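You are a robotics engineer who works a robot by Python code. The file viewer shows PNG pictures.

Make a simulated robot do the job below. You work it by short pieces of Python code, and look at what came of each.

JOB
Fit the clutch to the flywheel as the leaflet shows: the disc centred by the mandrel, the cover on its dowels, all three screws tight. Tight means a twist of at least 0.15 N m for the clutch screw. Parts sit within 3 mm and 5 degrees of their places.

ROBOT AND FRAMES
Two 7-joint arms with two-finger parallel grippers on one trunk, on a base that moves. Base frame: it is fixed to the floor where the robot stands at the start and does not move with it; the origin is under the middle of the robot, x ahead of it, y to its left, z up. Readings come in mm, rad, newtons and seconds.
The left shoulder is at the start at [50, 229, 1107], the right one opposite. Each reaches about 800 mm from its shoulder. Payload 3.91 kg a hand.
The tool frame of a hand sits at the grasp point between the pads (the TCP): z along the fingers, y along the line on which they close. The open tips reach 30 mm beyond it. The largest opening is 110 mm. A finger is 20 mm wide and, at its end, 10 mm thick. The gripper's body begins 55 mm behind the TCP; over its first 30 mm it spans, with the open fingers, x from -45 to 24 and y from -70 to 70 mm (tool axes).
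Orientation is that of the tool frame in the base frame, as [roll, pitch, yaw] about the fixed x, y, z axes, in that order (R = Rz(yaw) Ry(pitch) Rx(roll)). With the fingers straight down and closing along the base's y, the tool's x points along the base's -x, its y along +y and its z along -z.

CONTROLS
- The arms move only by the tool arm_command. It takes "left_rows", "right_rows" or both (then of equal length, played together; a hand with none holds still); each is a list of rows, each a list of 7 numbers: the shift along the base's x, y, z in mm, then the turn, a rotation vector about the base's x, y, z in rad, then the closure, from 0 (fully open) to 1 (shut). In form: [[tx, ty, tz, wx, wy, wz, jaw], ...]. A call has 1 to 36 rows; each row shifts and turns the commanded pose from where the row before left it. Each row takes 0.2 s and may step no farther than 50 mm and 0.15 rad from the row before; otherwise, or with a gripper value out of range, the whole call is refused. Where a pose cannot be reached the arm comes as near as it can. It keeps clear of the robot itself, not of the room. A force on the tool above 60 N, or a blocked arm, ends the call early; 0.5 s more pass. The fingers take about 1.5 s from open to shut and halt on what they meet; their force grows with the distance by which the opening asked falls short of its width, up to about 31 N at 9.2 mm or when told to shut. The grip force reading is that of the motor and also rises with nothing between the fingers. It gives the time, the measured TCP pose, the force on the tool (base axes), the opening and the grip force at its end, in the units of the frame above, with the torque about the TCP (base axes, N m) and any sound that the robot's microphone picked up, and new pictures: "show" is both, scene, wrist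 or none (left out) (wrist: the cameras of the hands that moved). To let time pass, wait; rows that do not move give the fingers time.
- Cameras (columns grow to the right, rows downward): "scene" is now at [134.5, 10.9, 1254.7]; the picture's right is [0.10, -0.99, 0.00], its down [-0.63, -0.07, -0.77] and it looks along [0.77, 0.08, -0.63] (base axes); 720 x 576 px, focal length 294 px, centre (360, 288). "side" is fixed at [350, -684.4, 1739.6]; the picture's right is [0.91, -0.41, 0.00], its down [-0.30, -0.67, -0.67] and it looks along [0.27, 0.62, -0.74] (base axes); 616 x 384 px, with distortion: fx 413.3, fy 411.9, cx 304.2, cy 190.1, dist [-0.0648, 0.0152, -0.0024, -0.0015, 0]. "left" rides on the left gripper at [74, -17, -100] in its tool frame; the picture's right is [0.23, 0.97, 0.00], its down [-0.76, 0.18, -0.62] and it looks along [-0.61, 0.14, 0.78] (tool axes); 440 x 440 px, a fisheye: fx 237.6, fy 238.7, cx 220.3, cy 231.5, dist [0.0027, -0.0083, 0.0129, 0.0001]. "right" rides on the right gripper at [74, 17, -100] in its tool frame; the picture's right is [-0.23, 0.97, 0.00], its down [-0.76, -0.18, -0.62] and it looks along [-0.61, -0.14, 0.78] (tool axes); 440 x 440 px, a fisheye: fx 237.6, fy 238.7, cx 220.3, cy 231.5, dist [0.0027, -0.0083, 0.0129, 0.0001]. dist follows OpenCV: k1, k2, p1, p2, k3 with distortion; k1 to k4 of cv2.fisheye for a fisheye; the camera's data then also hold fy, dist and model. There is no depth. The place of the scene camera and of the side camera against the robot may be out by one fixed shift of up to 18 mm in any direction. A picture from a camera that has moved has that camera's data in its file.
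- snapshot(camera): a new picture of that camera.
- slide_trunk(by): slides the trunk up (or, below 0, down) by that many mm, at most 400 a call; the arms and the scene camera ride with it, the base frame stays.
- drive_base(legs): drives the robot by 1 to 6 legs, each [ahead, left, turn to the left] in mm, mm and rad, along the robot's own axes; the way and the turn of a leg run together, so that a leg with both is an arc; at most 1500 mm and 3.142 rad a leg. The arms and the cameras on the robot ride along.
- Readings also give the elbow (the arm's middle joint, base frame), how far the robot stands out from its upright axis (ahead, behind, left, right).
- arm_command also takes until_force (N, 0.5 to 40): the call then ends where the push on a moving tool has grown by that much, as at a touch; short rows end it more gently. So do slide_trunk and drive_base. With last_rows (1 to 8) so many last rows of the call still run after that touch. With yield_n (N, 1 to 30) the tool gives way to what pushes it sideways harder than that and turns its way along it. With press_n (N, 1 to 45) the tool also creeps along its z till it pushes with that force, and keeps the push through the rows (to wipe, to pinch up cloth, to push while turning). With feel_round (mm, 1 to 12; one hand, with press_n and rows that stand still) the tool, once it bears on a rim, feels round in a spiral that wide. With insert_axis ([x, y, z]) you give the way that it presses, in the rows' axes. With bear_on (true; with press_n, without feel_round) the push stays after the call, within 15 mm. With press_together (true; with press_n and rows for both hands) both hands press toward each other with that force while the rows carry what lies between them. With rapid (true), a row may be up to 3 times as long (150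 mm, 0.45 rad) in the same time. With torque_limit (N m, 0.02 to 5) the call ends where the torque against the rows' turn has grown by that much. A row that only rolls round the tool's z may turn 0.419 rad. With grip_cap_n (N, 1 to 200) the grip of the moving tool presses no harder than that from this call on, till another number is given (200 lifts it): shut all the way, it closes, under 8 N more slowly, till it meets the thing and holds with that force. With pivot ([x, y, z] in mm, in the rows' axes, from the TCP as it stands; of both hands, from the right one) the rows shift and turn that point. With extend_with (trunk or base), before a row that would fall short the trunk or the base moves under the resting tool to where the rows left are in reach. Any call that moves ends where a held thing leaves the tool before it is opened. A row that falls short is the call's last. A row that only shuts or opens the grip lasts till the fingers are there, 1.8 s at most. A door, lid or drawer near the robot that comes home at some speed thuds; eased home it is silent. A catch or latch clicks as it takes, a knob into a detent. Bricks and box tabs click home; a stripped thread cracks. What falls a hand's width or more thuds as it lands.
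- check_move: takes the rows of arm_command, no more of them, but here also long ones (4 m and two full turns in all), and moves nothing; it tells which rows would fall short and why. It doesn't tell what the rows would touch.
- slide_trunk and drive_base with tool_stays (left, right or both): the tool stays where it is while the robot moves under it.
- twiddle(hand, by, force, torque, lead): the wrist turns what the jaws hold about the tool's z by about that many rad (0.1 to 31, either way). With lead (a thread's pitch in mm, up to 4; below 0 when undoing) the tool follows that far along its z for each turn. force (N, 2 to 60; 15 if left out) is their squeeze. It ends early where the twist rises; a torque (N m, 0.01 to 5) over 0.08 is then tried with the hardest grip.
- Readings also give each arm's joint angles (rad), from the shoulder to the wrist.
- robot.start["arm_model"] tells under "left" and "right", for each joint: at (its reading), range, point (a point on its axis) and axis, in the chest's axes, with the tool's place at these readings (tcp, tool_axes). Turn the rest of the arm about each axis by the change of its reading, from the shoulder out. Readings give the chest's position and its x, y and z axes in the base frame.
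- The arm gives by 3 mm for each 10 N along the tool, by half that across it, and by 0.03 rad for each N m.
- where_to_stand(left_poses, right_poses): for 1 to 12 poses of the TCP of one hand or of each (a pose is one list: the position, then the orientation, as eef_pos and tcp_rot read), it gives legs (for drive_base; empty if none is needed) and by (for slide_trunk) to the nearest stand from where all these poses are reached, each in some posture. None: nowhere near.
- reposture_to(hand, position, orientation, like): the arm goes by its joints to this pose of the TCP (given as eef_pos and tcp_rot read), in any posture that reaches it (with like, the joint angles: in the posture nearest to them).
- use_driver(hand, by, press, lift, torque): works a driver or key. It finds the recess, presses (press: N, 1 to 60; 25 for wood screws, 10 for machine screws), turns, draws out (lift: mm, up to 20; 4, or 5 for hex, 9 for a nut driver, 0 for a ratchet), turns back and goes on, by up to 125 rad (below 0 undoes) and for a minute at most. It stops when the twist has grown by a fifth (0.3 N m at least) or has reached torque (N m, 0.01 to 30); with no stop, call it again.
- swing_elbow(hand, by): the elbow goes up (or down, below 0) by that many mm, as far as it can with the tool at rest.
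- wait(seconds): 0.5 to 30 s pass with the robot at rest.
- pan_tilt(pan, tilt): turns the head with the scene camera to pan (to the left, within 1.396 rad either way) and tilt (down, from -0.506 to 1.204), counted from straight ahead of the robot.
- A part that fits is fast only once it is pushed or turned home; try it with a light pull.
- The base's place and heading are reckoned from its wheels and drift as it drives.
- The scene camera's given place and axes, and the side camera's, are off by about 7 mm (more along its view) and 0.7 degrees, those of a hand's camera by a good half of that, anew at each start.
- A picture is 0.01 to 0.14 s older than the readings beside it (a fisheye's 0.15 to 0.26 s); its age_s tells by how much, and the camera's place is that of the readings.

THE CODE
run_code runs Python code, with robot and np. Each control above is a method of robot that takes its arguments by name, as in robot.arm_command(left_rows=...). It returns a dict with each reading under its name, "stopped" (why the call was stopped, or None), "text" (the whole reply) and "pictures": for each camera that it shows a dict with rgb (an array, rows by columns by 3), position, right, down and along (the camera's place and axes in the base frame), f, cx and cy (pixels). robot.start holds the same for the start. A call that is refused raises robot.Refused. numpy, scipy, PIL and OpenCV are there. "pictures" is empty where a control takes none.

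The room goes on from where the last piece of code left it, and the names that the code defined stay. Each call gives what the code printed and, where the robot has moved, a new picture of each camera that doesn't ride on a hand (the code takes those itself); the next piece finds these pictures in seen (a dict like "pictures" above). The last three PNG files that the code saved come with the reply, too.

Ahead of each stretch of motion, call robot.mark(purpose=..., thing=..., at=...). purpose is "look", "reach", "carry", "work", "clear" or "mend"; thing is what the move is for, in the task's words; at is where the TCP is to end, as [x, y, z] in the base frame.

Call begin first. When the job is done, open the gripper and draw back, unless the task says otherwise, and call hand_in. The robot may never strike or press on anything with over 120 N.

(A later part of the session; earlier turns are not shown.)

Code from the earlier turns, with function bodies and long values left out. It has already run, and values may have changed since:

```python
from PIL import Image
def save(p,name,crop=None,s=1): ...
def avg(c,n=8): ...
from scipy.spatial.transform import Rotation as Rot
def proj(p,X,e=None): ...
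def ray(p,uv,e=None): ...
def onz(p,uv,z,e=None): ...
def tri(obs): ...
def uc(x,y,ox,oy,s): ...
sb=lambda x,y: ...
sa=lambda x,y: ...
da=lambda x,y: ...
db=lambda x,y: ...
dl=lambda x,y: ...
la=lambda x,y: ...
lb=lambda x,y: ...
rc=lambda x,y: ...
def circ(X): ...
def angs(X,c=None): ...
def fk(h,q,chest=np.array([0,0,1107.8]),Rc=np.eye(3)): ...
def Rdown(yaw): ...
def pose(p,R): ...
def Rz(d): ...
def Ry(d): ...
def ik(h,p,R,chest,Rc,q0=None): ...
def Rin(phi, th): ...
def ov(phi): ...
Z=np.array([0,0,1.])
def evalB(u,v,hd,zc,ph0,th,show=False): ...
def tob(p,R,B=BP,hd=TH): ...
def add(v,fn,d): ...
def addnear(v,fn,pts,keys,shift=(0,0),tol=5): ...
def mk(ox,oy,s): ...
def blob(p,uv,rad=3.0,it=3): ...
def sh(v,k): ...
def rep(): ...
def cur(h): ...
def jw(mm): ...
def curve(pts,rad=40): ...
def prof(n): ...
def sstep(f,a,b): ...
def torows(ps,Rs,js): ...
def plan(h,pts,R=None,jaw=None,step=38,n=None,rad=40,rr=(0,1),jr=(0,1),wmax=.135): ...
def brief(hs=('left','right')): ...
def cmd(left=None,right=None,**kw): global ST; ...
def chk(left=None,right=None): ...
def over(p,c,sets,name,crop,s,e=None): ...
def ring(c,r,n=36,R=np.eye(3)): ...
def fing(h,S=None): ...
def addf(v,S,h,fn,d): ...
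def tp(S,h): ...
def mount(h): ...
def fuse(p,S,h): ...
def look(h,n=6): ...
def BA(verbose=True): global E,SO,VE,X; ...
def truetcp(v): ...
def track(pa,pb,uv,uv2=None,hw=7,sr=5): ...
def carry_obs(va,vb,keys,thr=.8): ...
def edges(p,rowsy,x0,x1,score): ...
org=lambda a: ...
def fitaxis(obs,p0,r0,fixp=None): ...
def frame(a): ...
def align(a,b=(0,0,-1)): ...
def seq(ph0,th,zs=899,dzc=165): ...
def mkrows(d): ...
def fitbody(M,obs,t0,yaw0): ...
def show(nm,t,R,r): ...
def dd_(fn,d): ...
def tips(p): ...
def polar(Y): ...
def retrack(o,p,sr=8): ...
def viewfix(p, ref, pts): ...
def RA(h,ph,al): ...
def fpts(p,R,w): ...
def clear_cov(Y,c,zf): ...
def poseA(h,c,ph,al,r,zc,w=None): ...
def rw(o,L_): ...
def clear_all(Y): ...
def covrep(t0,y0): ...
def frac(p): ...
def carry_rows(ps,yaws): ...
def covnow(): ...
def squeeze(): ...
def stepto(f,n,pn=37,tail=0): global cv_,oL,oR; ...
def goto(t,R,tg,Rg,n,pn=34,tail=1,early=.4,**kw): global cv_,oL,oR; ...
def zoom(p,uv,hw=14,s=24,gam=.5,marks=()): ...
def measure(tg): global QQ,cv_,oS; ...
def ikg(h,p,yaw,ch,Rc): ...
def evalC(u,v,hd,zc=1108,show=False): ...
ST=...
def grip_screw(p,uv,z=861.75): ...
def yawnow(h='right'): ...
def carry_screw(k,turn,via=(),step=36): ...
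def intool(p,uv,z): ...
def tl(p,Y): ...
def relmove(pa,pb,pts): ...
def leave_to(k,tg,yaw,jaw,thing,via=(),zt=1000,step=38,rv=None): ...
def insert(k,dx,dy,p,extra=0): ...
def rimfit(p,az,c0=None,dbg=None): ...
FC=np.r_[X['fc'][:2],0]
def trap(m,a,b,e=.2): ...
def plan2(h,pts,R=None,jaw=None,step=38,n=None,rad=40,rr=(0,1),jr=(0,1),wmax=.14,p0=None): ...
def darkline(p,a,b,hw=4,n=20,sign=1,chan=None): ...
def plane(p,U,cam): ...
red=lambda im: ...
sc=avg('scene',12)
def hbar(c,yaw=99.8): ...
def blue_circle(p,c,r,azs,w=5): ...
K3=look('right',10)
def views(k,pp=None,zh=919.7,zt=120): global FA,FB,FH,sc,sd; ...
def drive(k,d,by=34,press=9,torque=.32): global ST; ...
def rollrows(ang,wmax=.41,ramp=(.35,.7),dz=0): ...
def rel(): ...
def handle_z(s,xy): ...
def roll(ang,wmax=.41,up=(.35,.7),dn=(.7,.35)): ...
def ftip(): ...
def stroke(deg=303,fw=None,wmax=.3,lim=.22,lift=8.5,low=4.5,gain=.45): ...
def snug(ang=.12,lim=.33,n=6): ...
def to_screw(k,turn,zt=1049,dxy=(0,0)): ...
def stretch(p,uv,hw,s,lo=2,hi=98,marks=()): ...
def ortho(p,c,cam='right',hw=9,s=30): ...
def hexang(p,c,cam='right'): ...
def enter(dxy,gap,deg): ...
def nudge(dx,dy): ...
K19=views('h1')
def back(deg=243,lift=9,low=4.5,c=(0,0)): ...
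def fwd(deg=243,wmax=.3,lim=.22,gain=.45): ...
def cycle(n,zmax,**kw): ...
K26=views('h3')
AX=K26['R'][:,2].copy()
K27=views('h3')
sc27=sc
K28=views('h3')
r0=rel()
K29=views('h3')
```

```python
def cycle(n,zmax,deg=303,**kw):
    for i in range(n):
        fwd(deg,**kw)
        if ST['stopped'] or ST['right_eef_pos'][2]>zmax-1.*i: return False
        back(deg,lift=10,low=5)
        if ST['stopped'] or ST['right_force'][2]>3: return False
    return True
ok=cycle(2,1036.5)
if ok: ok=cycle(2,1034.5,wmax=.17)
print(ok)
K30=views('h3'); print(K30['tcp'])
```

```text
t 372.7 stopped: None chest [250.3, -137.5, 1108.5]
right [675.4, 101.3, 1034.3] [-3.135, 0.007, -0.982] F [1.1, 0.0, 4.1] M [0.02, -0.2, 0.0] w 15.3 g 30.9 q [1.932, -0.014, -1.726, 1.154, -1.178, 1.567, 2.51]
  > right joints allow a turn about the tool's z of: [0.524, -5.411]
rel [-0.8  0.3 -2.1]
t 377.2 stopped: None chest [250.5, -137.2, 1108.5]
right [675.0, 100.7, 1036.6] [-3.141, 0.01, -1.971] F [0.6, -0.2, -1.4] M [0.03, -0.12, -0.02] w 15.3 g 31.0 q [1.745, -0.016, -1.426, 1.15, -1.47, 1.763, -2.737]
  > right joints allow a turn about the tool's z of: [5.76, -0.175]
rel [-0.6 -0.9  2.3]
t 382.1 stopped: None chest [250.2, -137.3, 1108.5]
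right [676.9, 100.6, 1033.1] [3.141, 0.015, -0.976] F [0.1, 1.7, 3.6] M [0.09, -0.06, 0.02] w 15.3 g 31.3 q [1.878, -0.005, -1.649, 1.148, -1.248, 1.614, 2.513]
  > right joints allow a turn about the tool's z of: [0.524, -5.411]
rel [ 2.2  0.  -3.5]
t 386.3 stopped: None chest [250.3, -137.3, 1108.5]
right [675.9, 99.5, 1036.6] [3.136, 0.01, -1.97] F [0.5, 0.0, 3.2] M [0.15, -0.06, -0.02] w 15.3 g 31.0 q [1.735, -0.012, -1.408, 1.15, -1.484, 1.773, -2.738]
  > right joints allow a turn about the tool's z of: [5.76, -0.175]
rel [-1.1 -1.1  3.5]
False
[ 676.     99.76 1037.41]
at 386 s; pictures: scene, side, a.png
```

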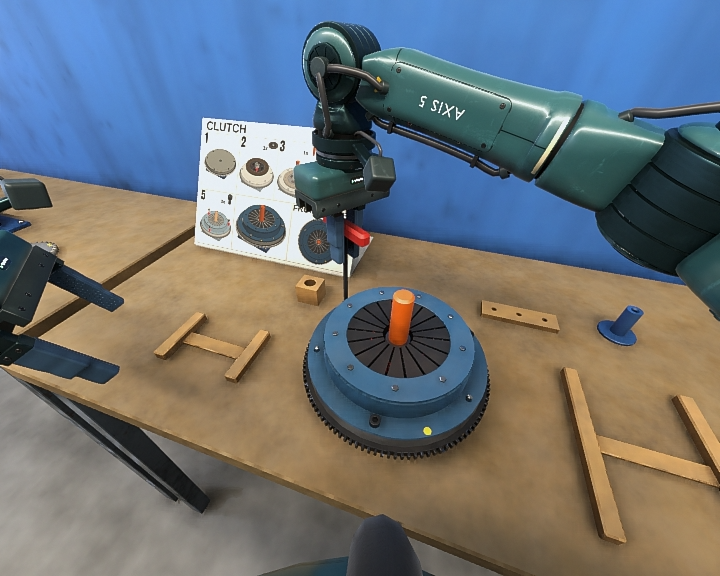

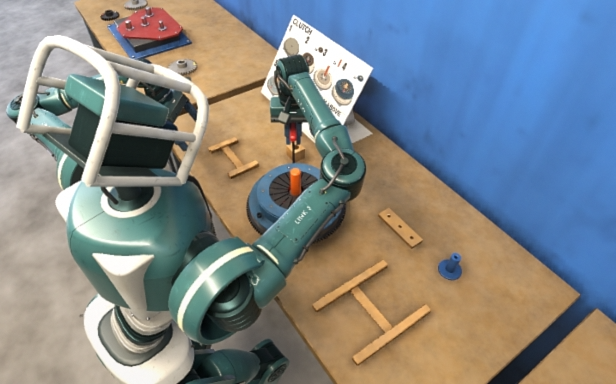

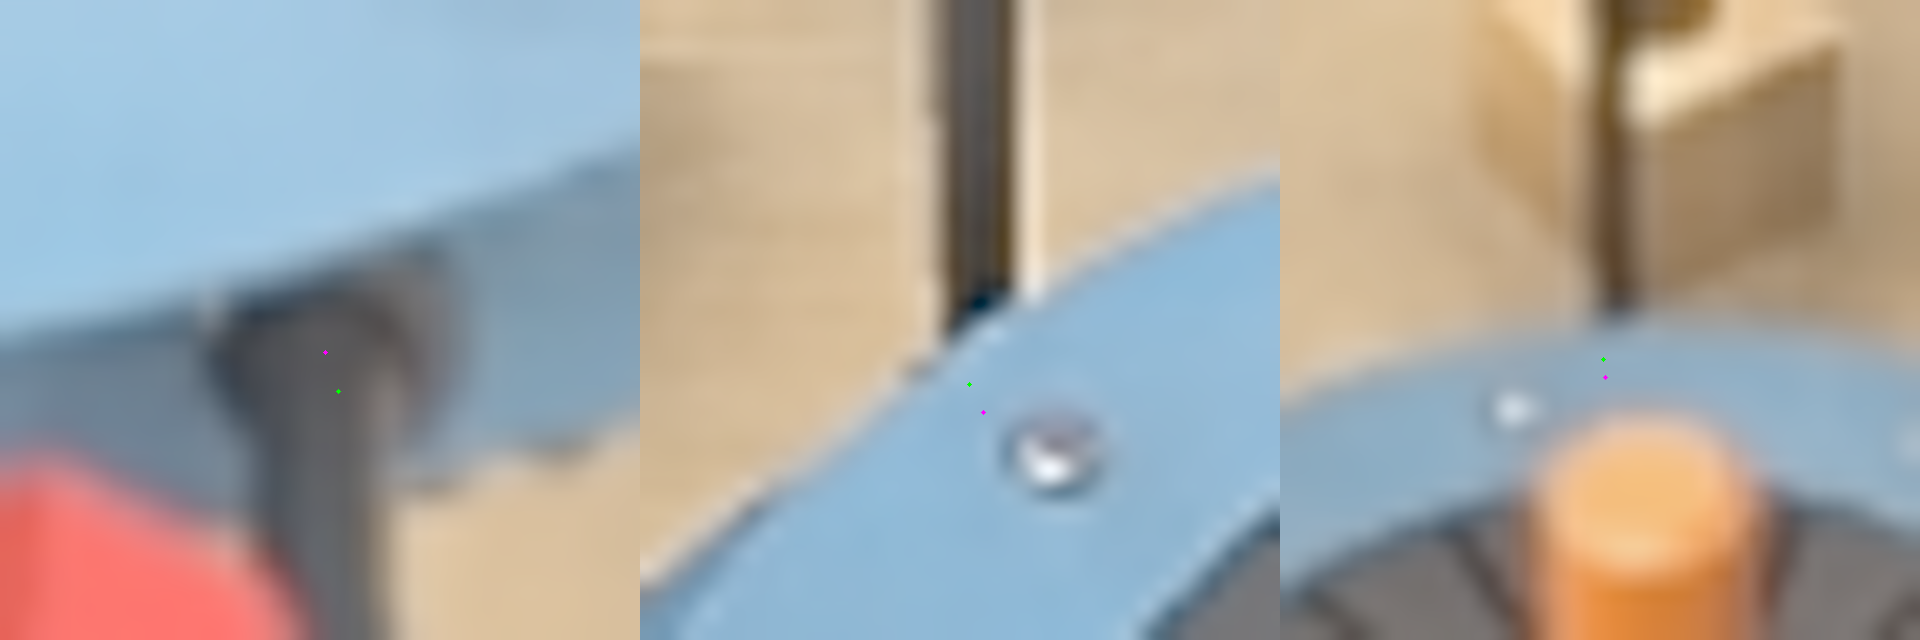

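```python
pp=K30; T=intool(pp,FH(315,348),119.4); H=intool(pp,FH(339,336),119.4); d=pp['R']@(H-T); print(d,ftip())
r0=rel(); p,_=cur('right')
robot.mark(purpose='work',thing='clutch screw',at=list(map(float,p+[d[0],d[1],-3])))
cmd(right=[[float(d[0]*.7),float(d[1]*.7+.4),1.2,0,0,0,1],[float(d[0]*.2),float(d[1]*.2+.1),0,0,0,0,1],[0,0,-1.2,0,0,0,1],[0,0,-1.2,0,0,0,1]]); print(rel()-r0)
K31=views('h3'); print(K31['tcp'])
```

```text
[-1.31  0.18  0.  ] [0.5  1.25 0.  ]
t 387.5 stopped: None chest [250.7, -137.3, 1108.4]
right [677.8, 102.2, 1034.7] [-3.141, 0.001, -1.975] F [2.6, -1.0, -0.5] M [-0.09, -0.12, -0.01] w 15.3 g 31.0 q [1.735, -0.023, -1.414, 1.14, -1.485, 1.775, -2.738]
  > right joints allow a turn about the tool's z of: [5.76, -0.175]
[ 1.5  2.7 -1.8]
[ 677.61  102.42 1035.03]
at 387 s; pictures: scene, side, a.png
```

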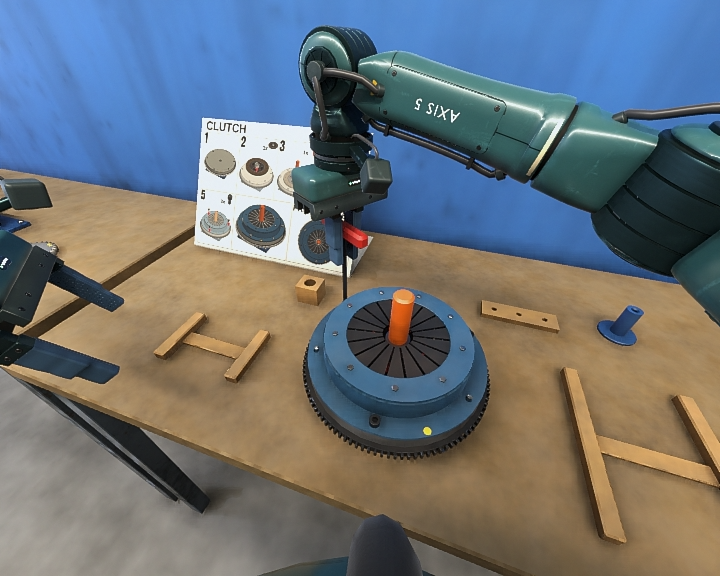

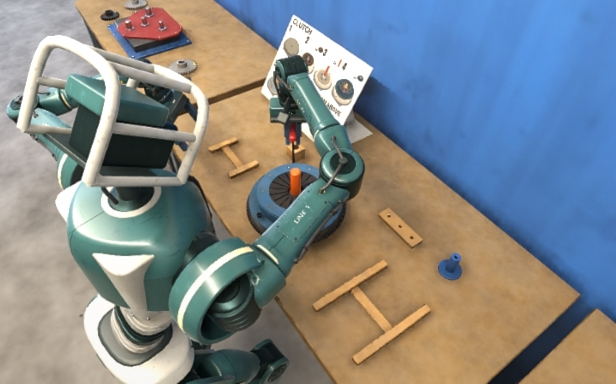

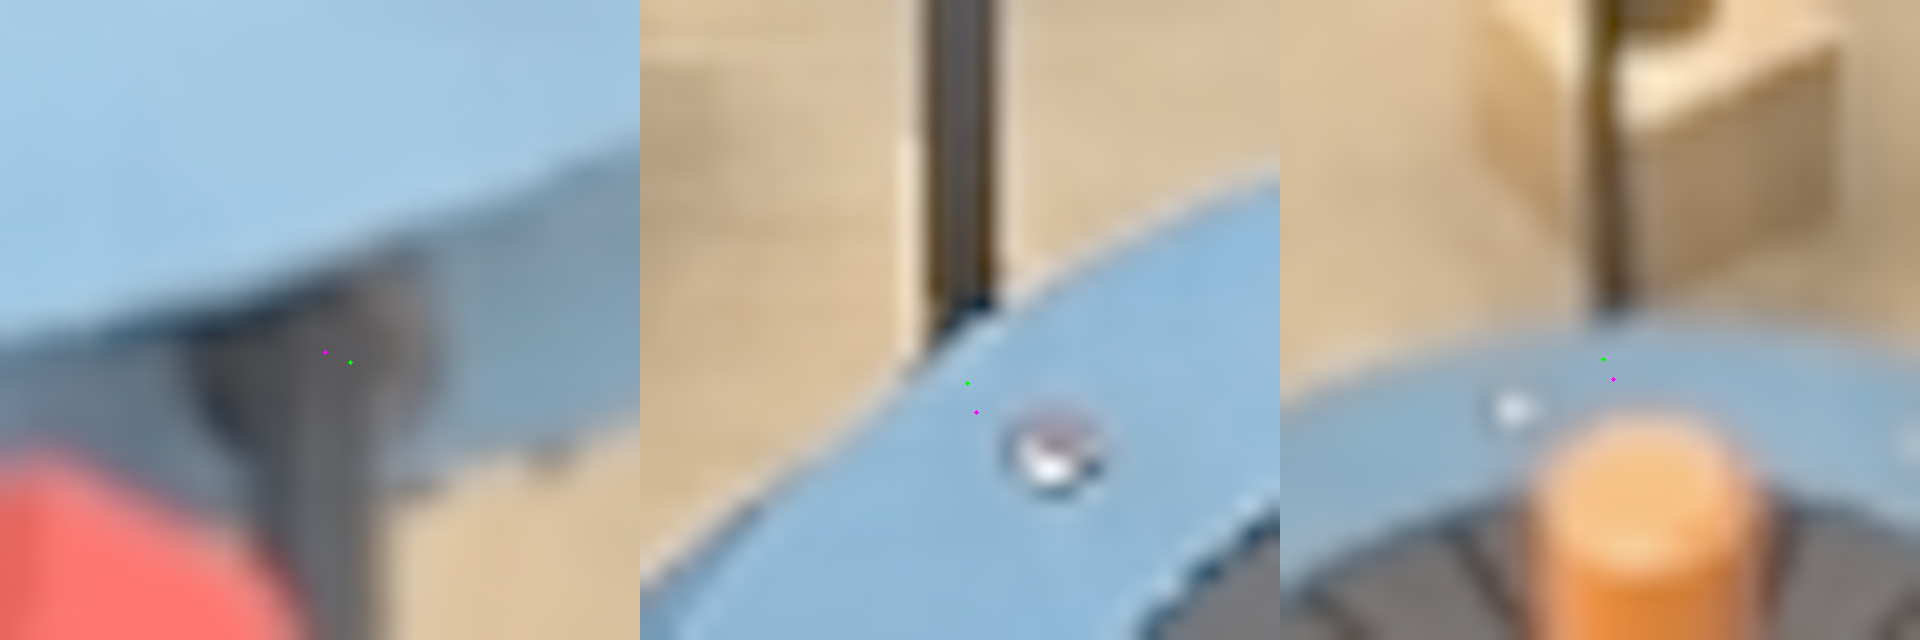

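```python
ok=cycle(2,1034.5,wmax=.17,gain=.35)
print(ok)
K32=views('h3'); print(K32['tcp'])
```

```text
t 394.9 stopped: None chest [250.2, -137.5, 1108.5]
right [675.5, 101.7, 1031.5] [-3.141, 0.006, -0.977] F [1.1, 0.4, 5.4] M [-0.02, -0.13, -0.01] w 15.3 g 30.7 q [1.855, -0.012, -1.614, 1.145, -1.29, 1.641, 2.525]
  > right joints allow a turn about the tool's z of: [0.524, -5.411]
rel [-1.8 -0.3 -3.3]
t 399.1 stopped: None chest [250.3, -137.3, 1108.5]
right [675.4, 101.9, 1036.9] [3.138, 0.009, -1.967] F [-0.1, 0.6, 2.9] M [0.0, -0.1, -0.03] w 15.3 g 30.8 q [1.73, -0.019, -1.4, 1.147, -1.491, 1.78, -2.74]
  > right joints allow a turn about the tool's z of: [5.76, -0.175]
rel [-0.2  0.   5.4]
t 406.6 stopped: None chest [250.3, -137.4, 1108.5]
right [675.5, 102.6, 1035.2] [-3.137, 0.005, -0.971] F [1.0, 1.0, 3.8] M [0.07, -0.21, -0.04] w 15.3 g 30.4 q [1.85, -0.01, -1.595, 1.147, -1.306, 1.651, 2.525]
  > right joints allow a turn about the tool's z of: [0.524, -5.411]
rel [ 0.1  0.8 -1.7]
False
[ 675.47  102.32 1035.45]
at 407 s; pictures: scene, side, a.png
```

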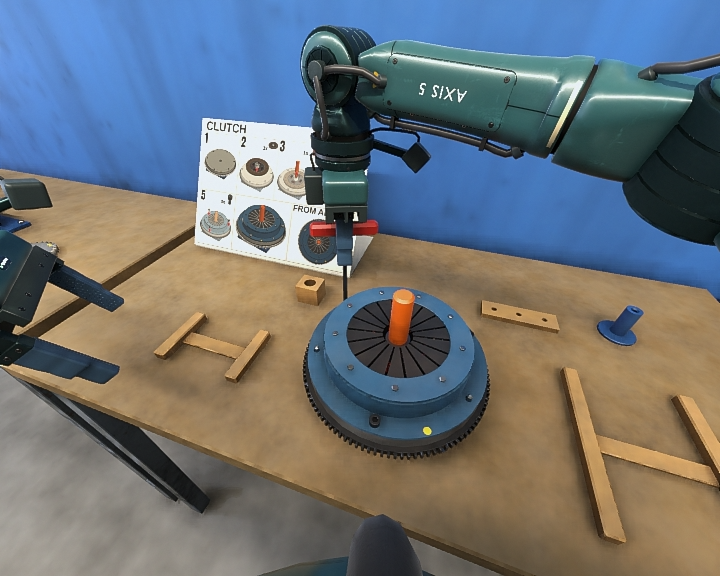

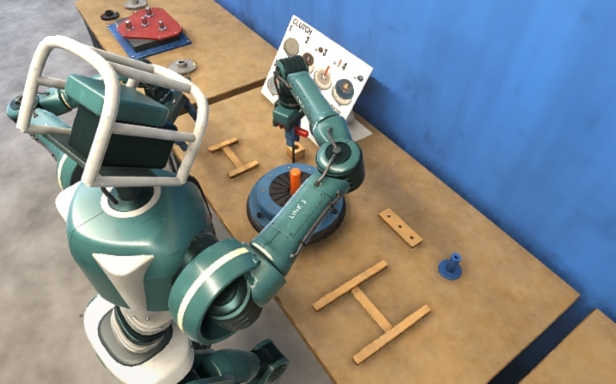

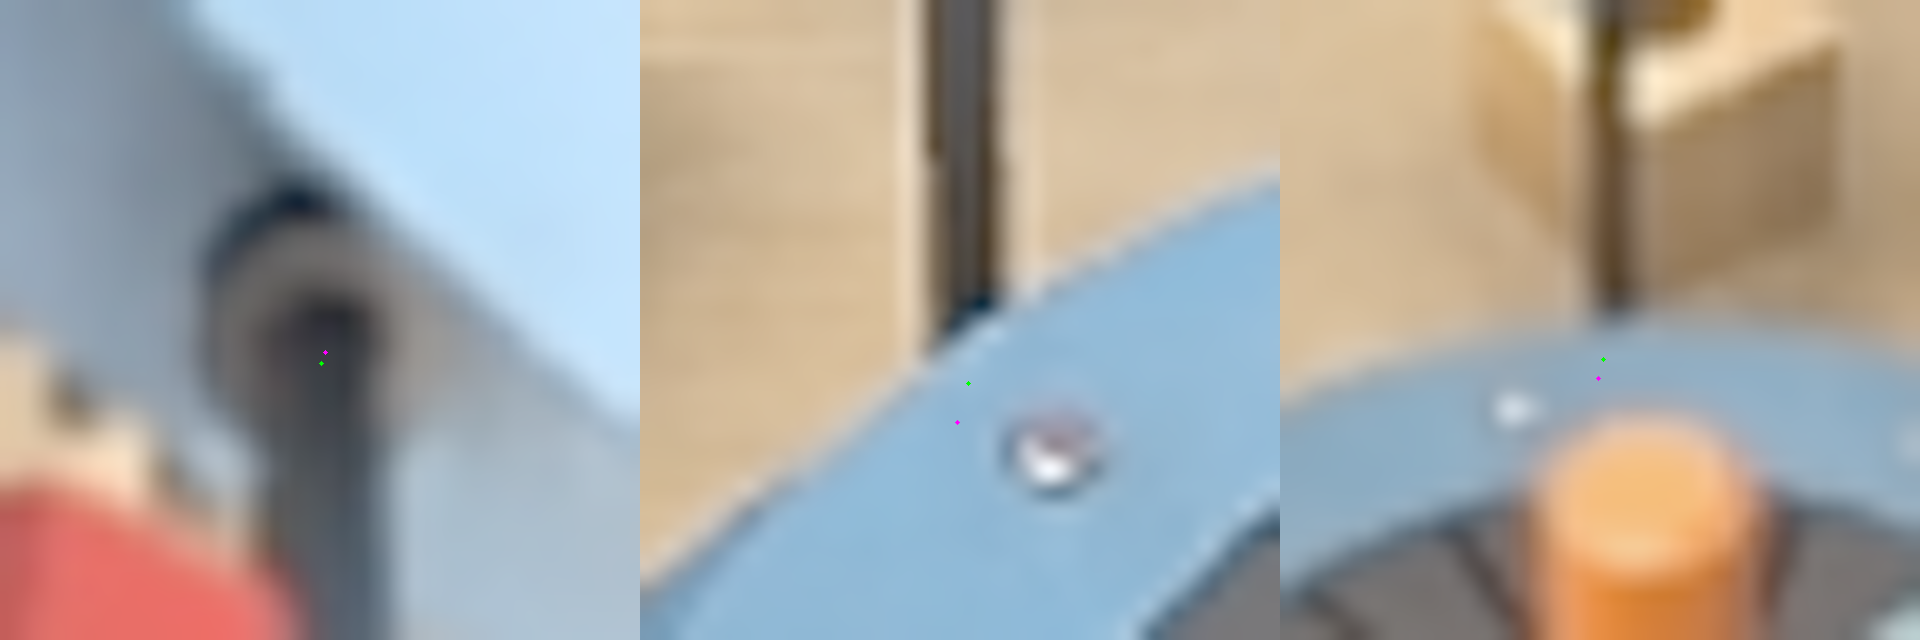

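```python
r0=rel()
robot.mark(purpose='mend',thing='clutch screw',at=list(map(float,cur('right')[0]+2*Z)))
cmd(right=[[.5,.15,2.5,0,0,0,1],[.4,.1,2,0,0,0,1]]+roll(-np.radians(250))); print(rel()-r0)
K33=views('h3'); print(K33['tcp'])
Image.fromarray(np.hstack([stretch(K33,(220,150),10,40,0,70),stretch(K19,(220,150),10,40,0,70)])).save('b.png')
```

```text
t 410.1 stopped: None chest [250.5, -137.2, 1108.5]
right [675.8, 102.4, 1037.3] [3.133, 0.003, -2.886] F [-0.4, 0.2, -0.3] M [-0.02, 0.02, -0.01] w 15.3 g 30.6 q [1.744, -0.017, -1.417, 1.141, -1.475, 1.768, -1.826]
  > right joints allow a turn about the tool's z of: [4.887, -1.047]
[ 0.1 -0.4  2.1]
[ 676.31  102.21 1037.86]
at 410 s; pictures: scene, side, a.png, b.png
```

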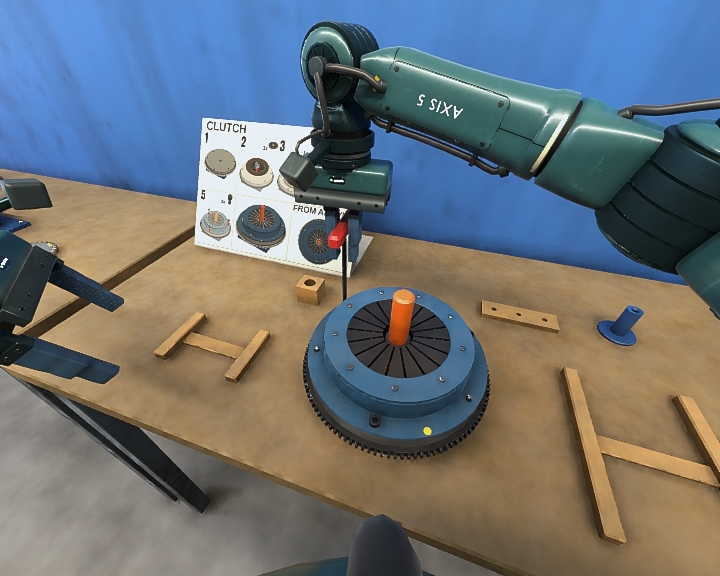

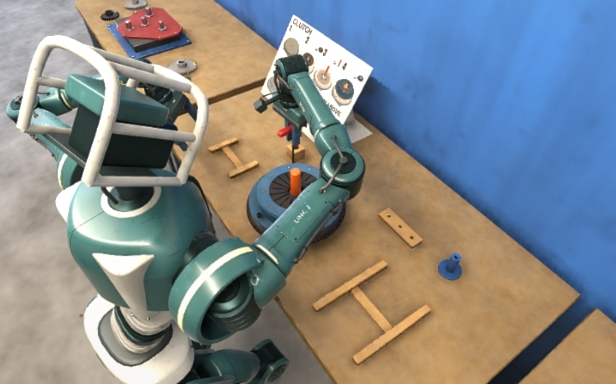

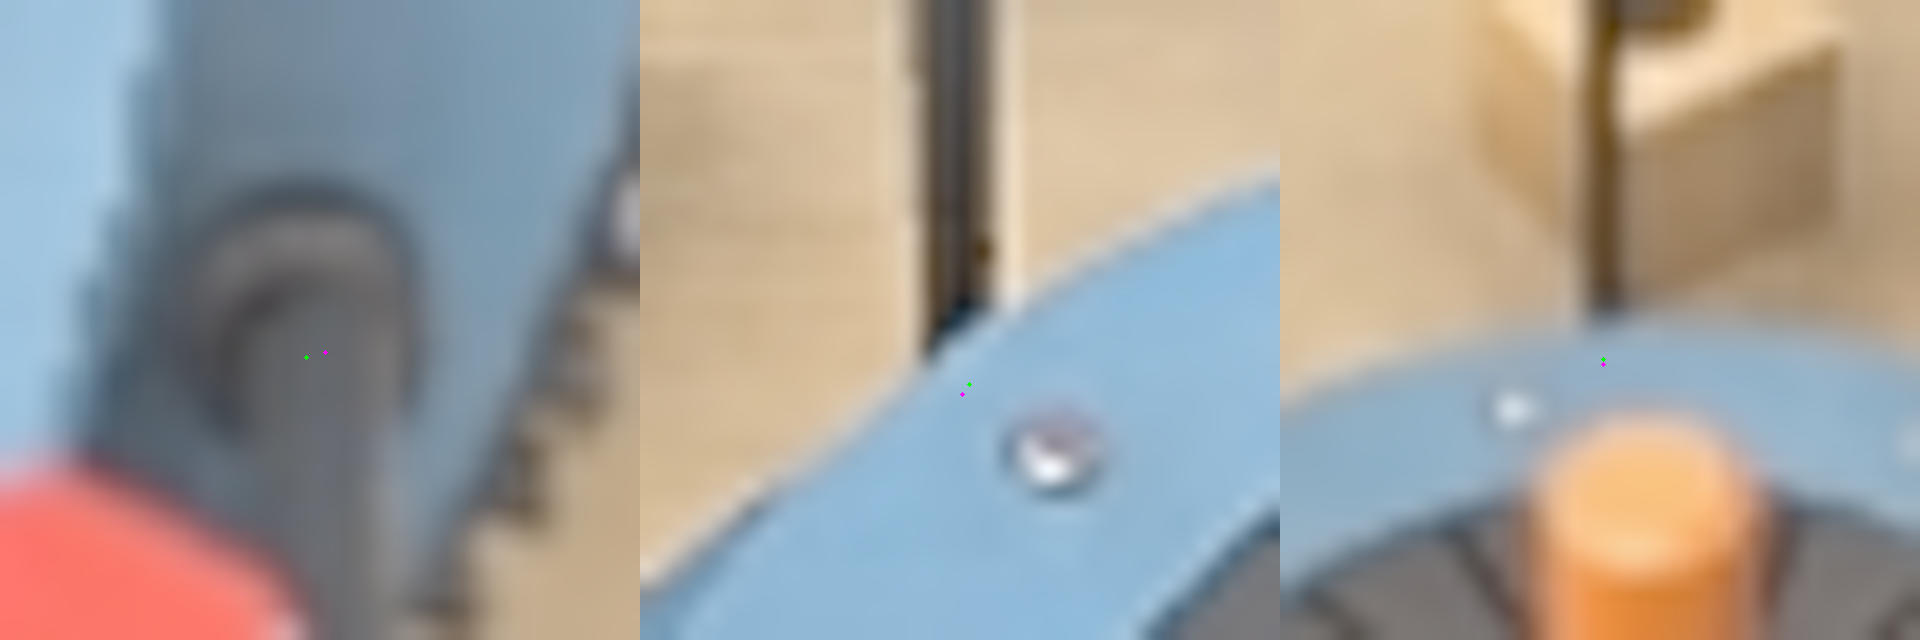

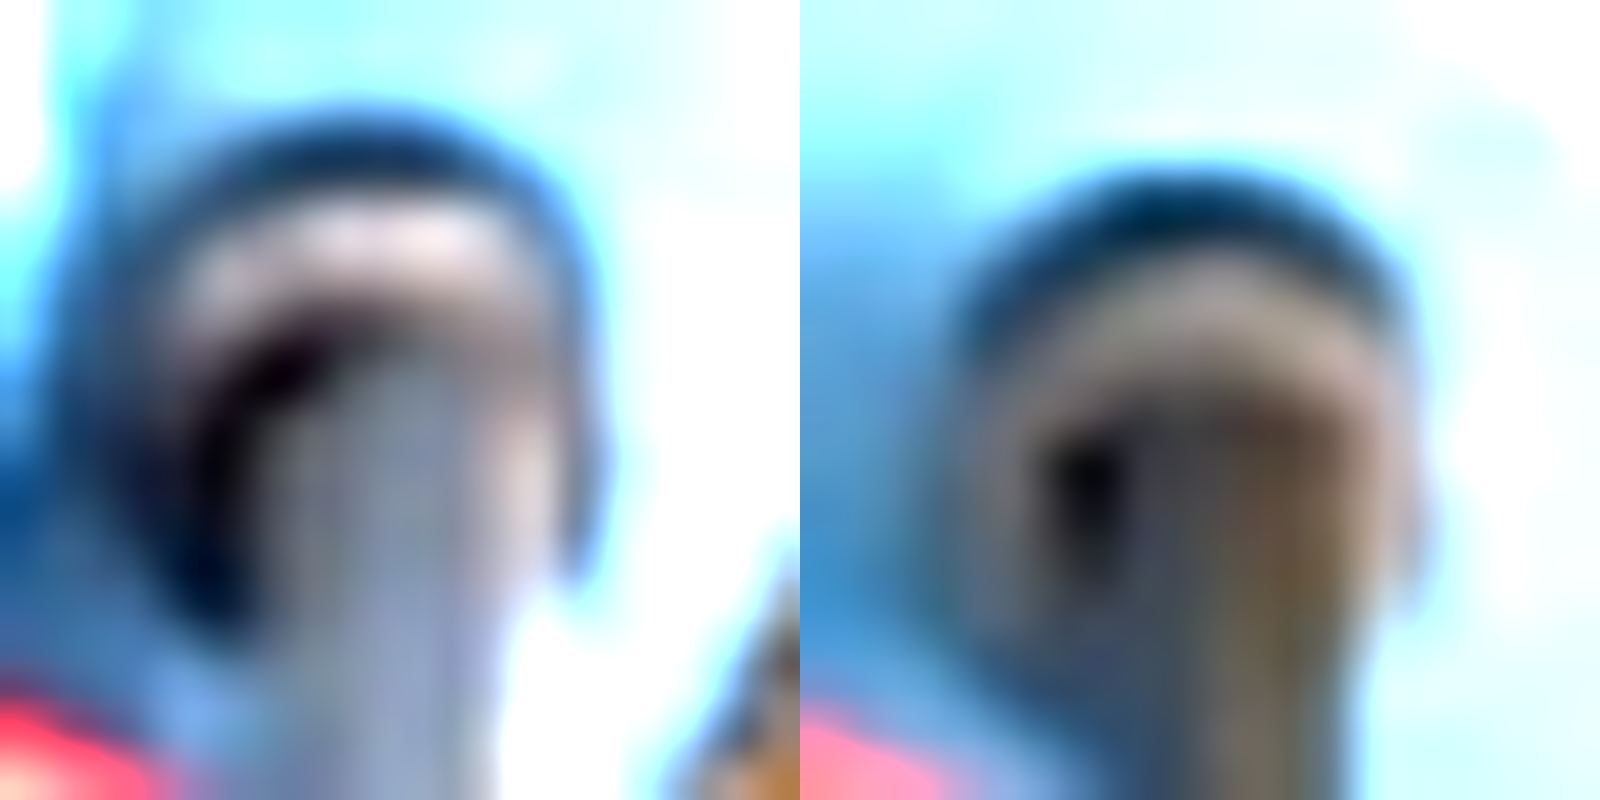

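```python
pp=K33; T=intool(pp,FH(313,348),119.4); H=intool(pp,FH(296,326),121.1); d=pp['R']@(H-T); print(d)
AX=pp['R'][:,2]+AX; AX/=np.linalg.norm(AX); print(AX*1000); r0=rel()
robot.mark(purpose='work',thing='clutch screw',at=list(map(float,cur('right')[0]-6*Z)))
cmd(right=[[float(d[0]),float(d[1]),0,0,0,0,1],[0,0,-.5,*map(float,AX*.02),1]]+[[0,0,0,*map(float,AX*.055),1]]*22,press_n=2.4,torque_limit=.22); print(rel()-r0)
K34=views('h3'); print(K34['tcp'])
```

```text
[-0.54 -0.82 -1.71]
[  -0.04    6.71 -999.98]
t 415.4 stopped: None chest [250.4, -137.5, 1108.5]
right [677.5, 99.0, 1033.9] [3.139, -0.003, 2.164] F [1.1, -1.1, 2.5] M [-0.11, -0.06, 0.0] w 15.3 g 31.0 q [1.758, -0.012, -1.456, 1.15, -1.447, 1.744, -0.593]
  > right joints allow a turn about the tool's z of: [3.665, -2.269]
[ 1.8 -3.1 -3.4]
[ 677.01   99.2  1033.75]
at 415 s; pictures: scene, side, a.png
```

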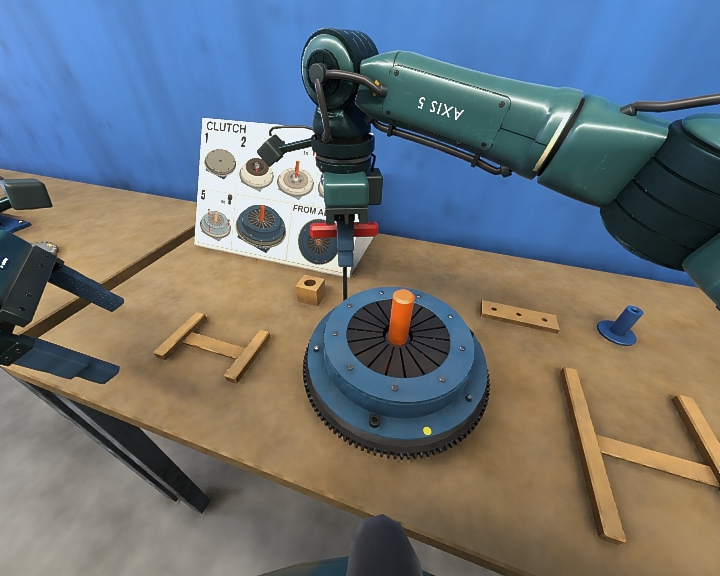

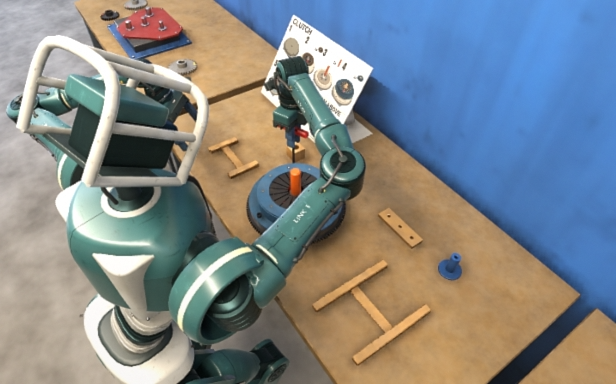

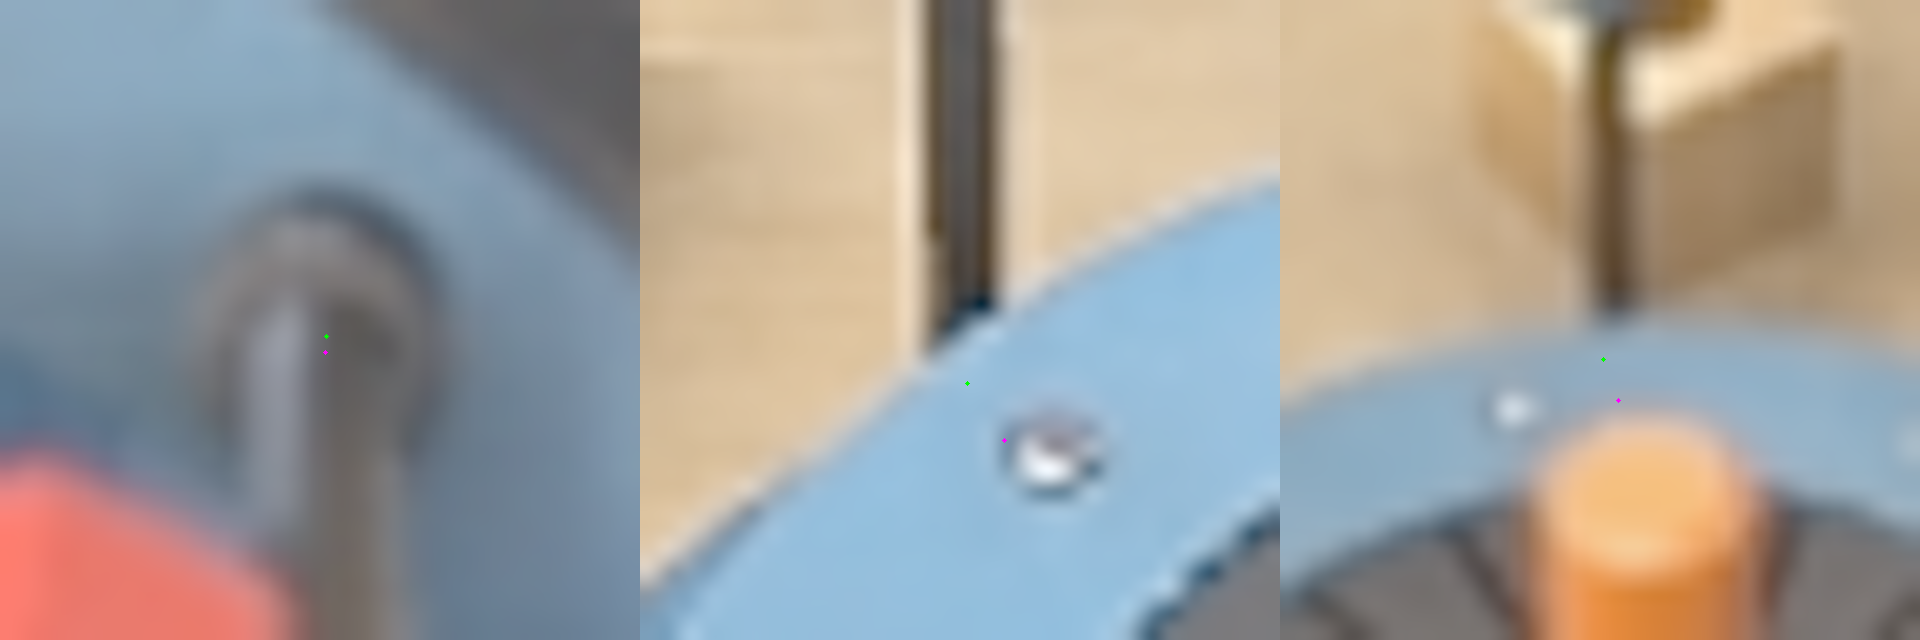

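```python
r0=rel()
cmd(right=[[.2,-.28,0,*map(float,AX*.04),1]]*2+[[0,0,0,*map(float,AX*.06),1]]*17,press_n=2.4,torque_limit=.22); print(rel()-r0)
K35=views('h3'); print(K35['tcp'])
```

```text
t 419.5 stopped: None chest [250.4, -137.3, 1108.5]
right [675.8, 101.0, 1031.4] [3.141, -0.001, 1.07] F [1.2, 1.5, 0.7] M [0.01, 0.01, 0.22] w 15.3 g 31.1 q [1.778, -0.012, -1.494, 1.15, -1.41, 1.721, 0.499]
  > right joints allow a turn about the tool's z of: [2.443, -3.491]
[-1.7  1.8 -2.5]
[ 675.83  101.11 1031.78]
at 420 s; pictures: scene, side, a.png
```

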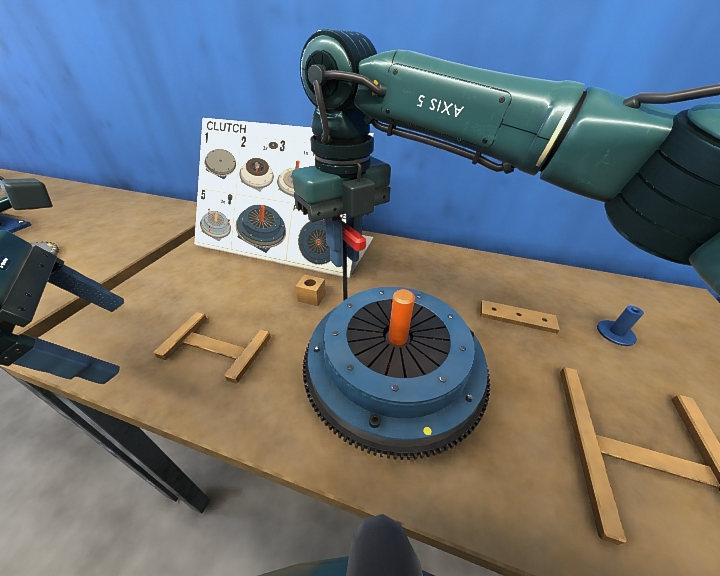

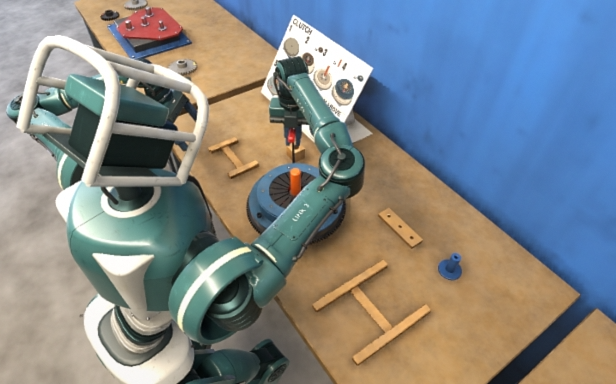

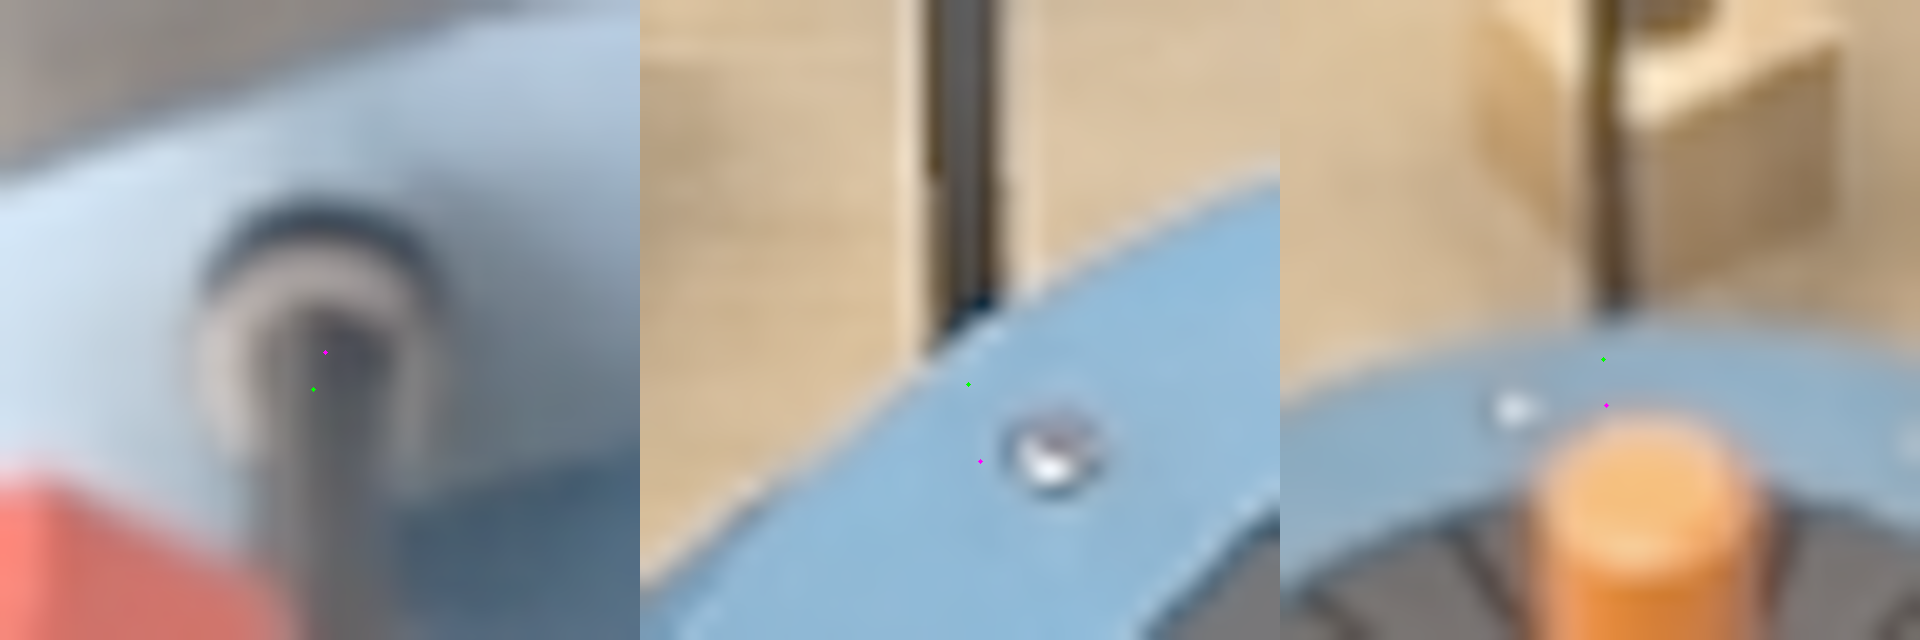

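```python
snug(.24,.2,12)
K36=views('h3'); print(K36['tcp'])
save(K36,'b.png',None,2)
```

```text
t 423.7 stopped: stopped in row 10 (right hand): the torque grew by the amount asked; the commanded pose is now the measured one chest [250.4, -137.3, 1108.4]
right [675.6, 101.1, 1031.3] [-3.14, 0.0, 0.893] F [0.3, -0.8, 0.0] M [0.02, 0.0, 0.18] w 15.3 g 31.0 q [1.784, -0.01, -1.501, 1.15, -1.403, 1.716, 0.675]
  > right joints allow a turn about the tool's z of: [2.269, -3.665]
  > stopped in row 10 (right hand): the torque grew by the amount asked; the commanded pose is now the measured one
turned 0.17700000000000005
[ 675.51  100.69 1032.08]
at 424 s; pictures: scene, side, a.png, b.png
```

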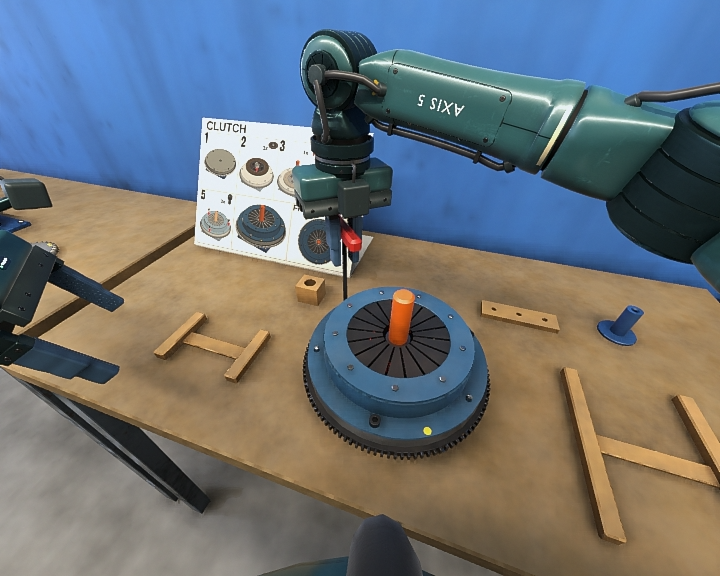

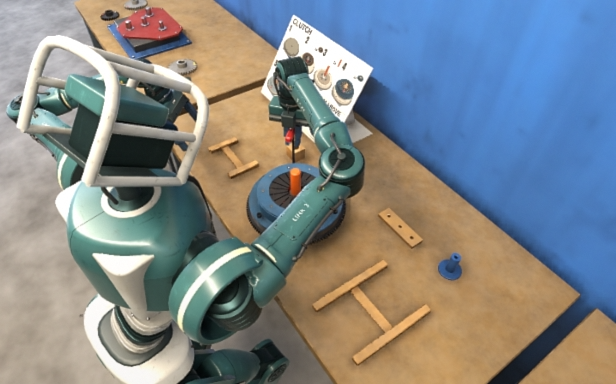

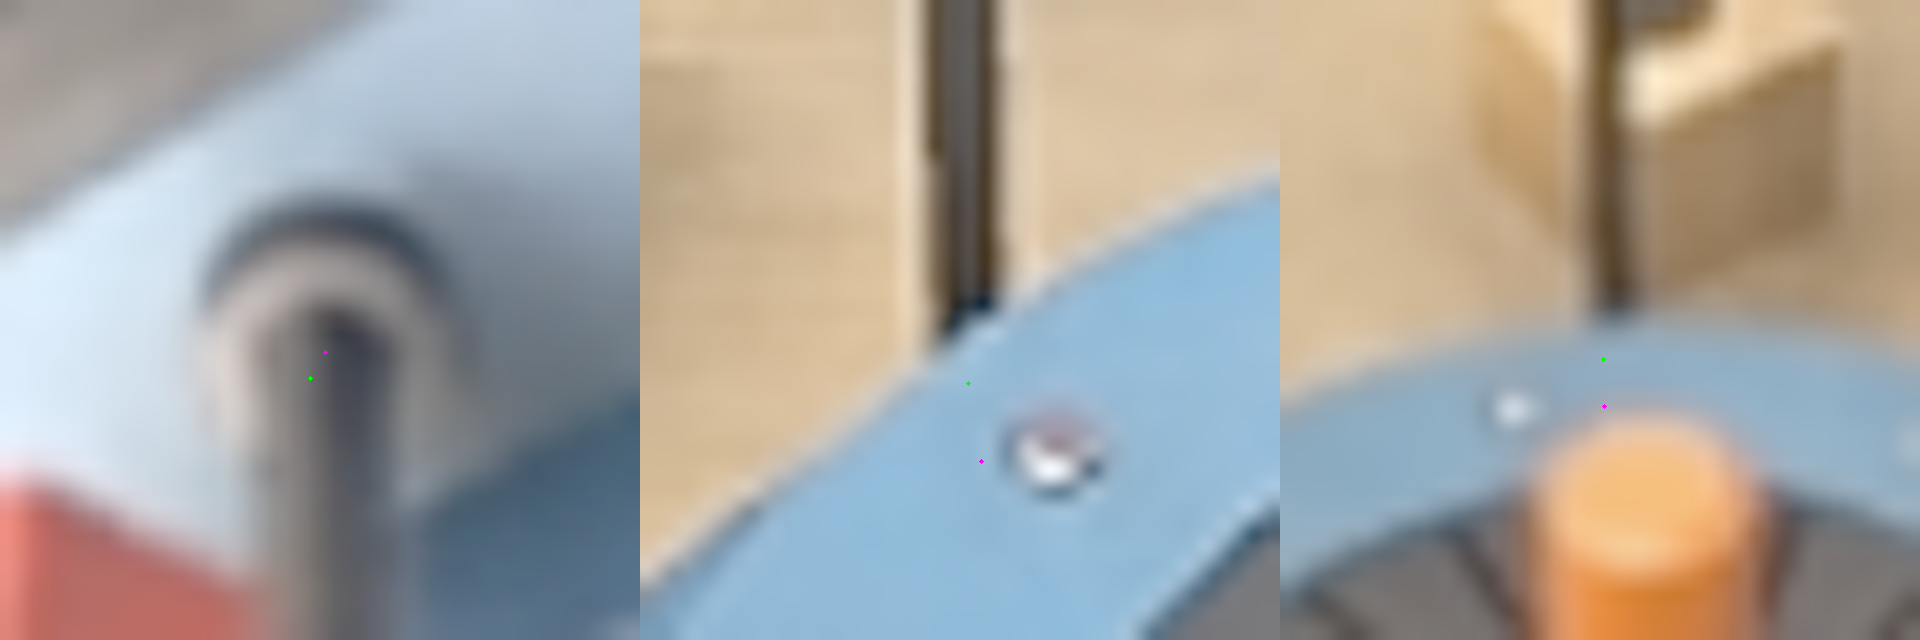

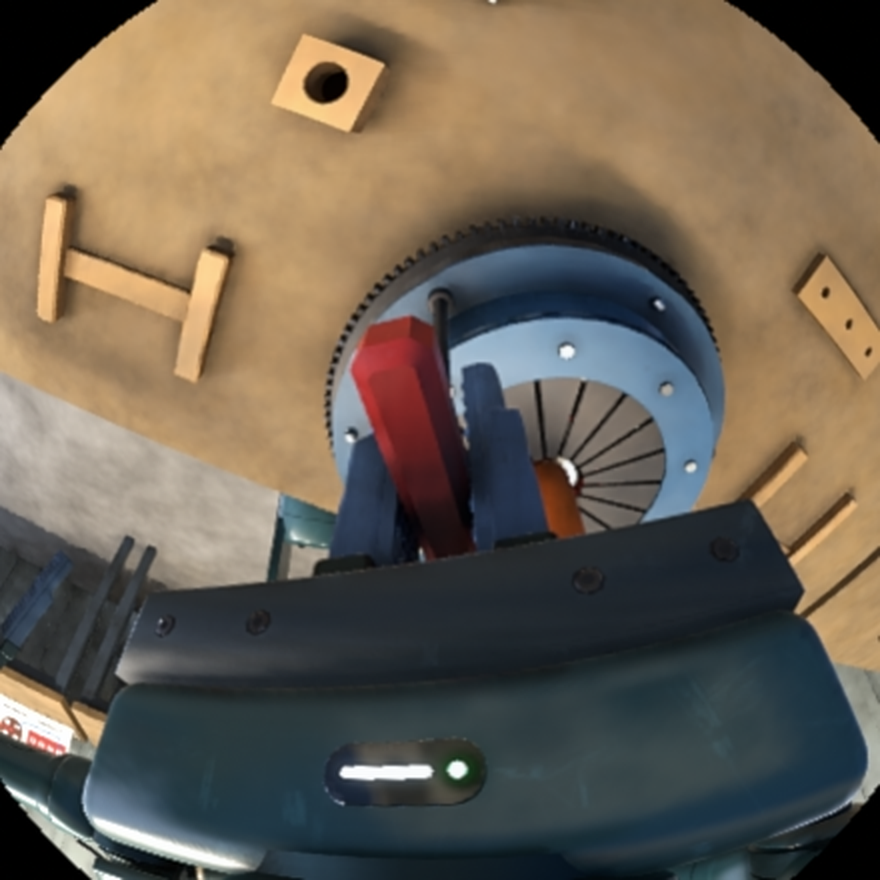

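```python
p,R0=cur('right'); tg=np.r_[K3['tcp'][:2],1029.]
pre=[[0,0,.8,0,0,.025,1],[0,0,4,0,0,.01,1],[0,0,6,0,0,0,1]]
turn=-1.398-(ST['right_tcp_rot'][2]+.035)
R1=Rot.from_rotvec([0,0,turn]).as_matrix()@R0; tilt=np.cross(R1[:,2],K3['R'][:,2])
rows=plan2('right',[np.r_[p[:2],1090],np.r_[tg[:2],1075],tg],np.array([0,0,turn]),step=36,rad=25,rr=(.08,.93),p0=p+10.8*Z,wmax=.14)
for r in rows: r[3]+=float(tilt[0]/len(rows))*.7; r[4]+=float(tilt[1]/len(rows))*.7
rows=pre+rows; a=np.array(rows); P=p+np.cumsum(a[:,:3],0); print(len(rows),np.c_[np.linalg.norm(P[:,:2]-FC[:2],axis=1),P[:,2]-119.4].round(0).T)
if 'every row' in chk(right=rows):
    robot.mark(purpose='carry',thing='hex key',at=list(map(float,tg)))
    cmd(right=rows)
K37=look('right',16); sc=avg('scene',16); print(K37['tcp'],Rot.from_matrix(K37['R']).as_euler('xyz')*1000)
Image.fromarray(np.hstack([zoom(K37,(220,145),hw=40,s=10,gam=.6),zoom(sc,(636,308),hw=20,s=20,gam=.6)])).save('a.png')
```

```text
28 [[112. 112. 112. 112. 112. 112. 104.  92.  86.  88.  98. 115. 135. 157. 181. 206. 232. 258. 285. 311. 338. 365. 392. 416. 430. 431. 431. 431.]
 [913. 917. 923. 926. 936. 953. 968. 969. 969. 968. 967. 966. 965. 964. 964. 963. 962. 961. 960. 959. 958. 958. 957. 955. 940. 923. 913. 910.]]
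check: every row is in reach
t 429.7 stopped: None chest [250.6, -137.3, 1108.2]
right [923.0, -329.8, 1030.4] [-3.137, 0.0, -1.401] F [-0.6, -0.5, 0.1] M [0.03, 0.0, 0.0] w 15.3 g 30.6 q [1.883, 0.876, -1.747, 1.037, -1.436, 1.726, 1.939]
  > right joints allow a turn about the tool's z of: [1.047, -4.887]
[ 922.76 -329.12 1030.82] [-3137.94    -0.88 -1399.42]
at 430 s; pictures: scene, side, a.png
```

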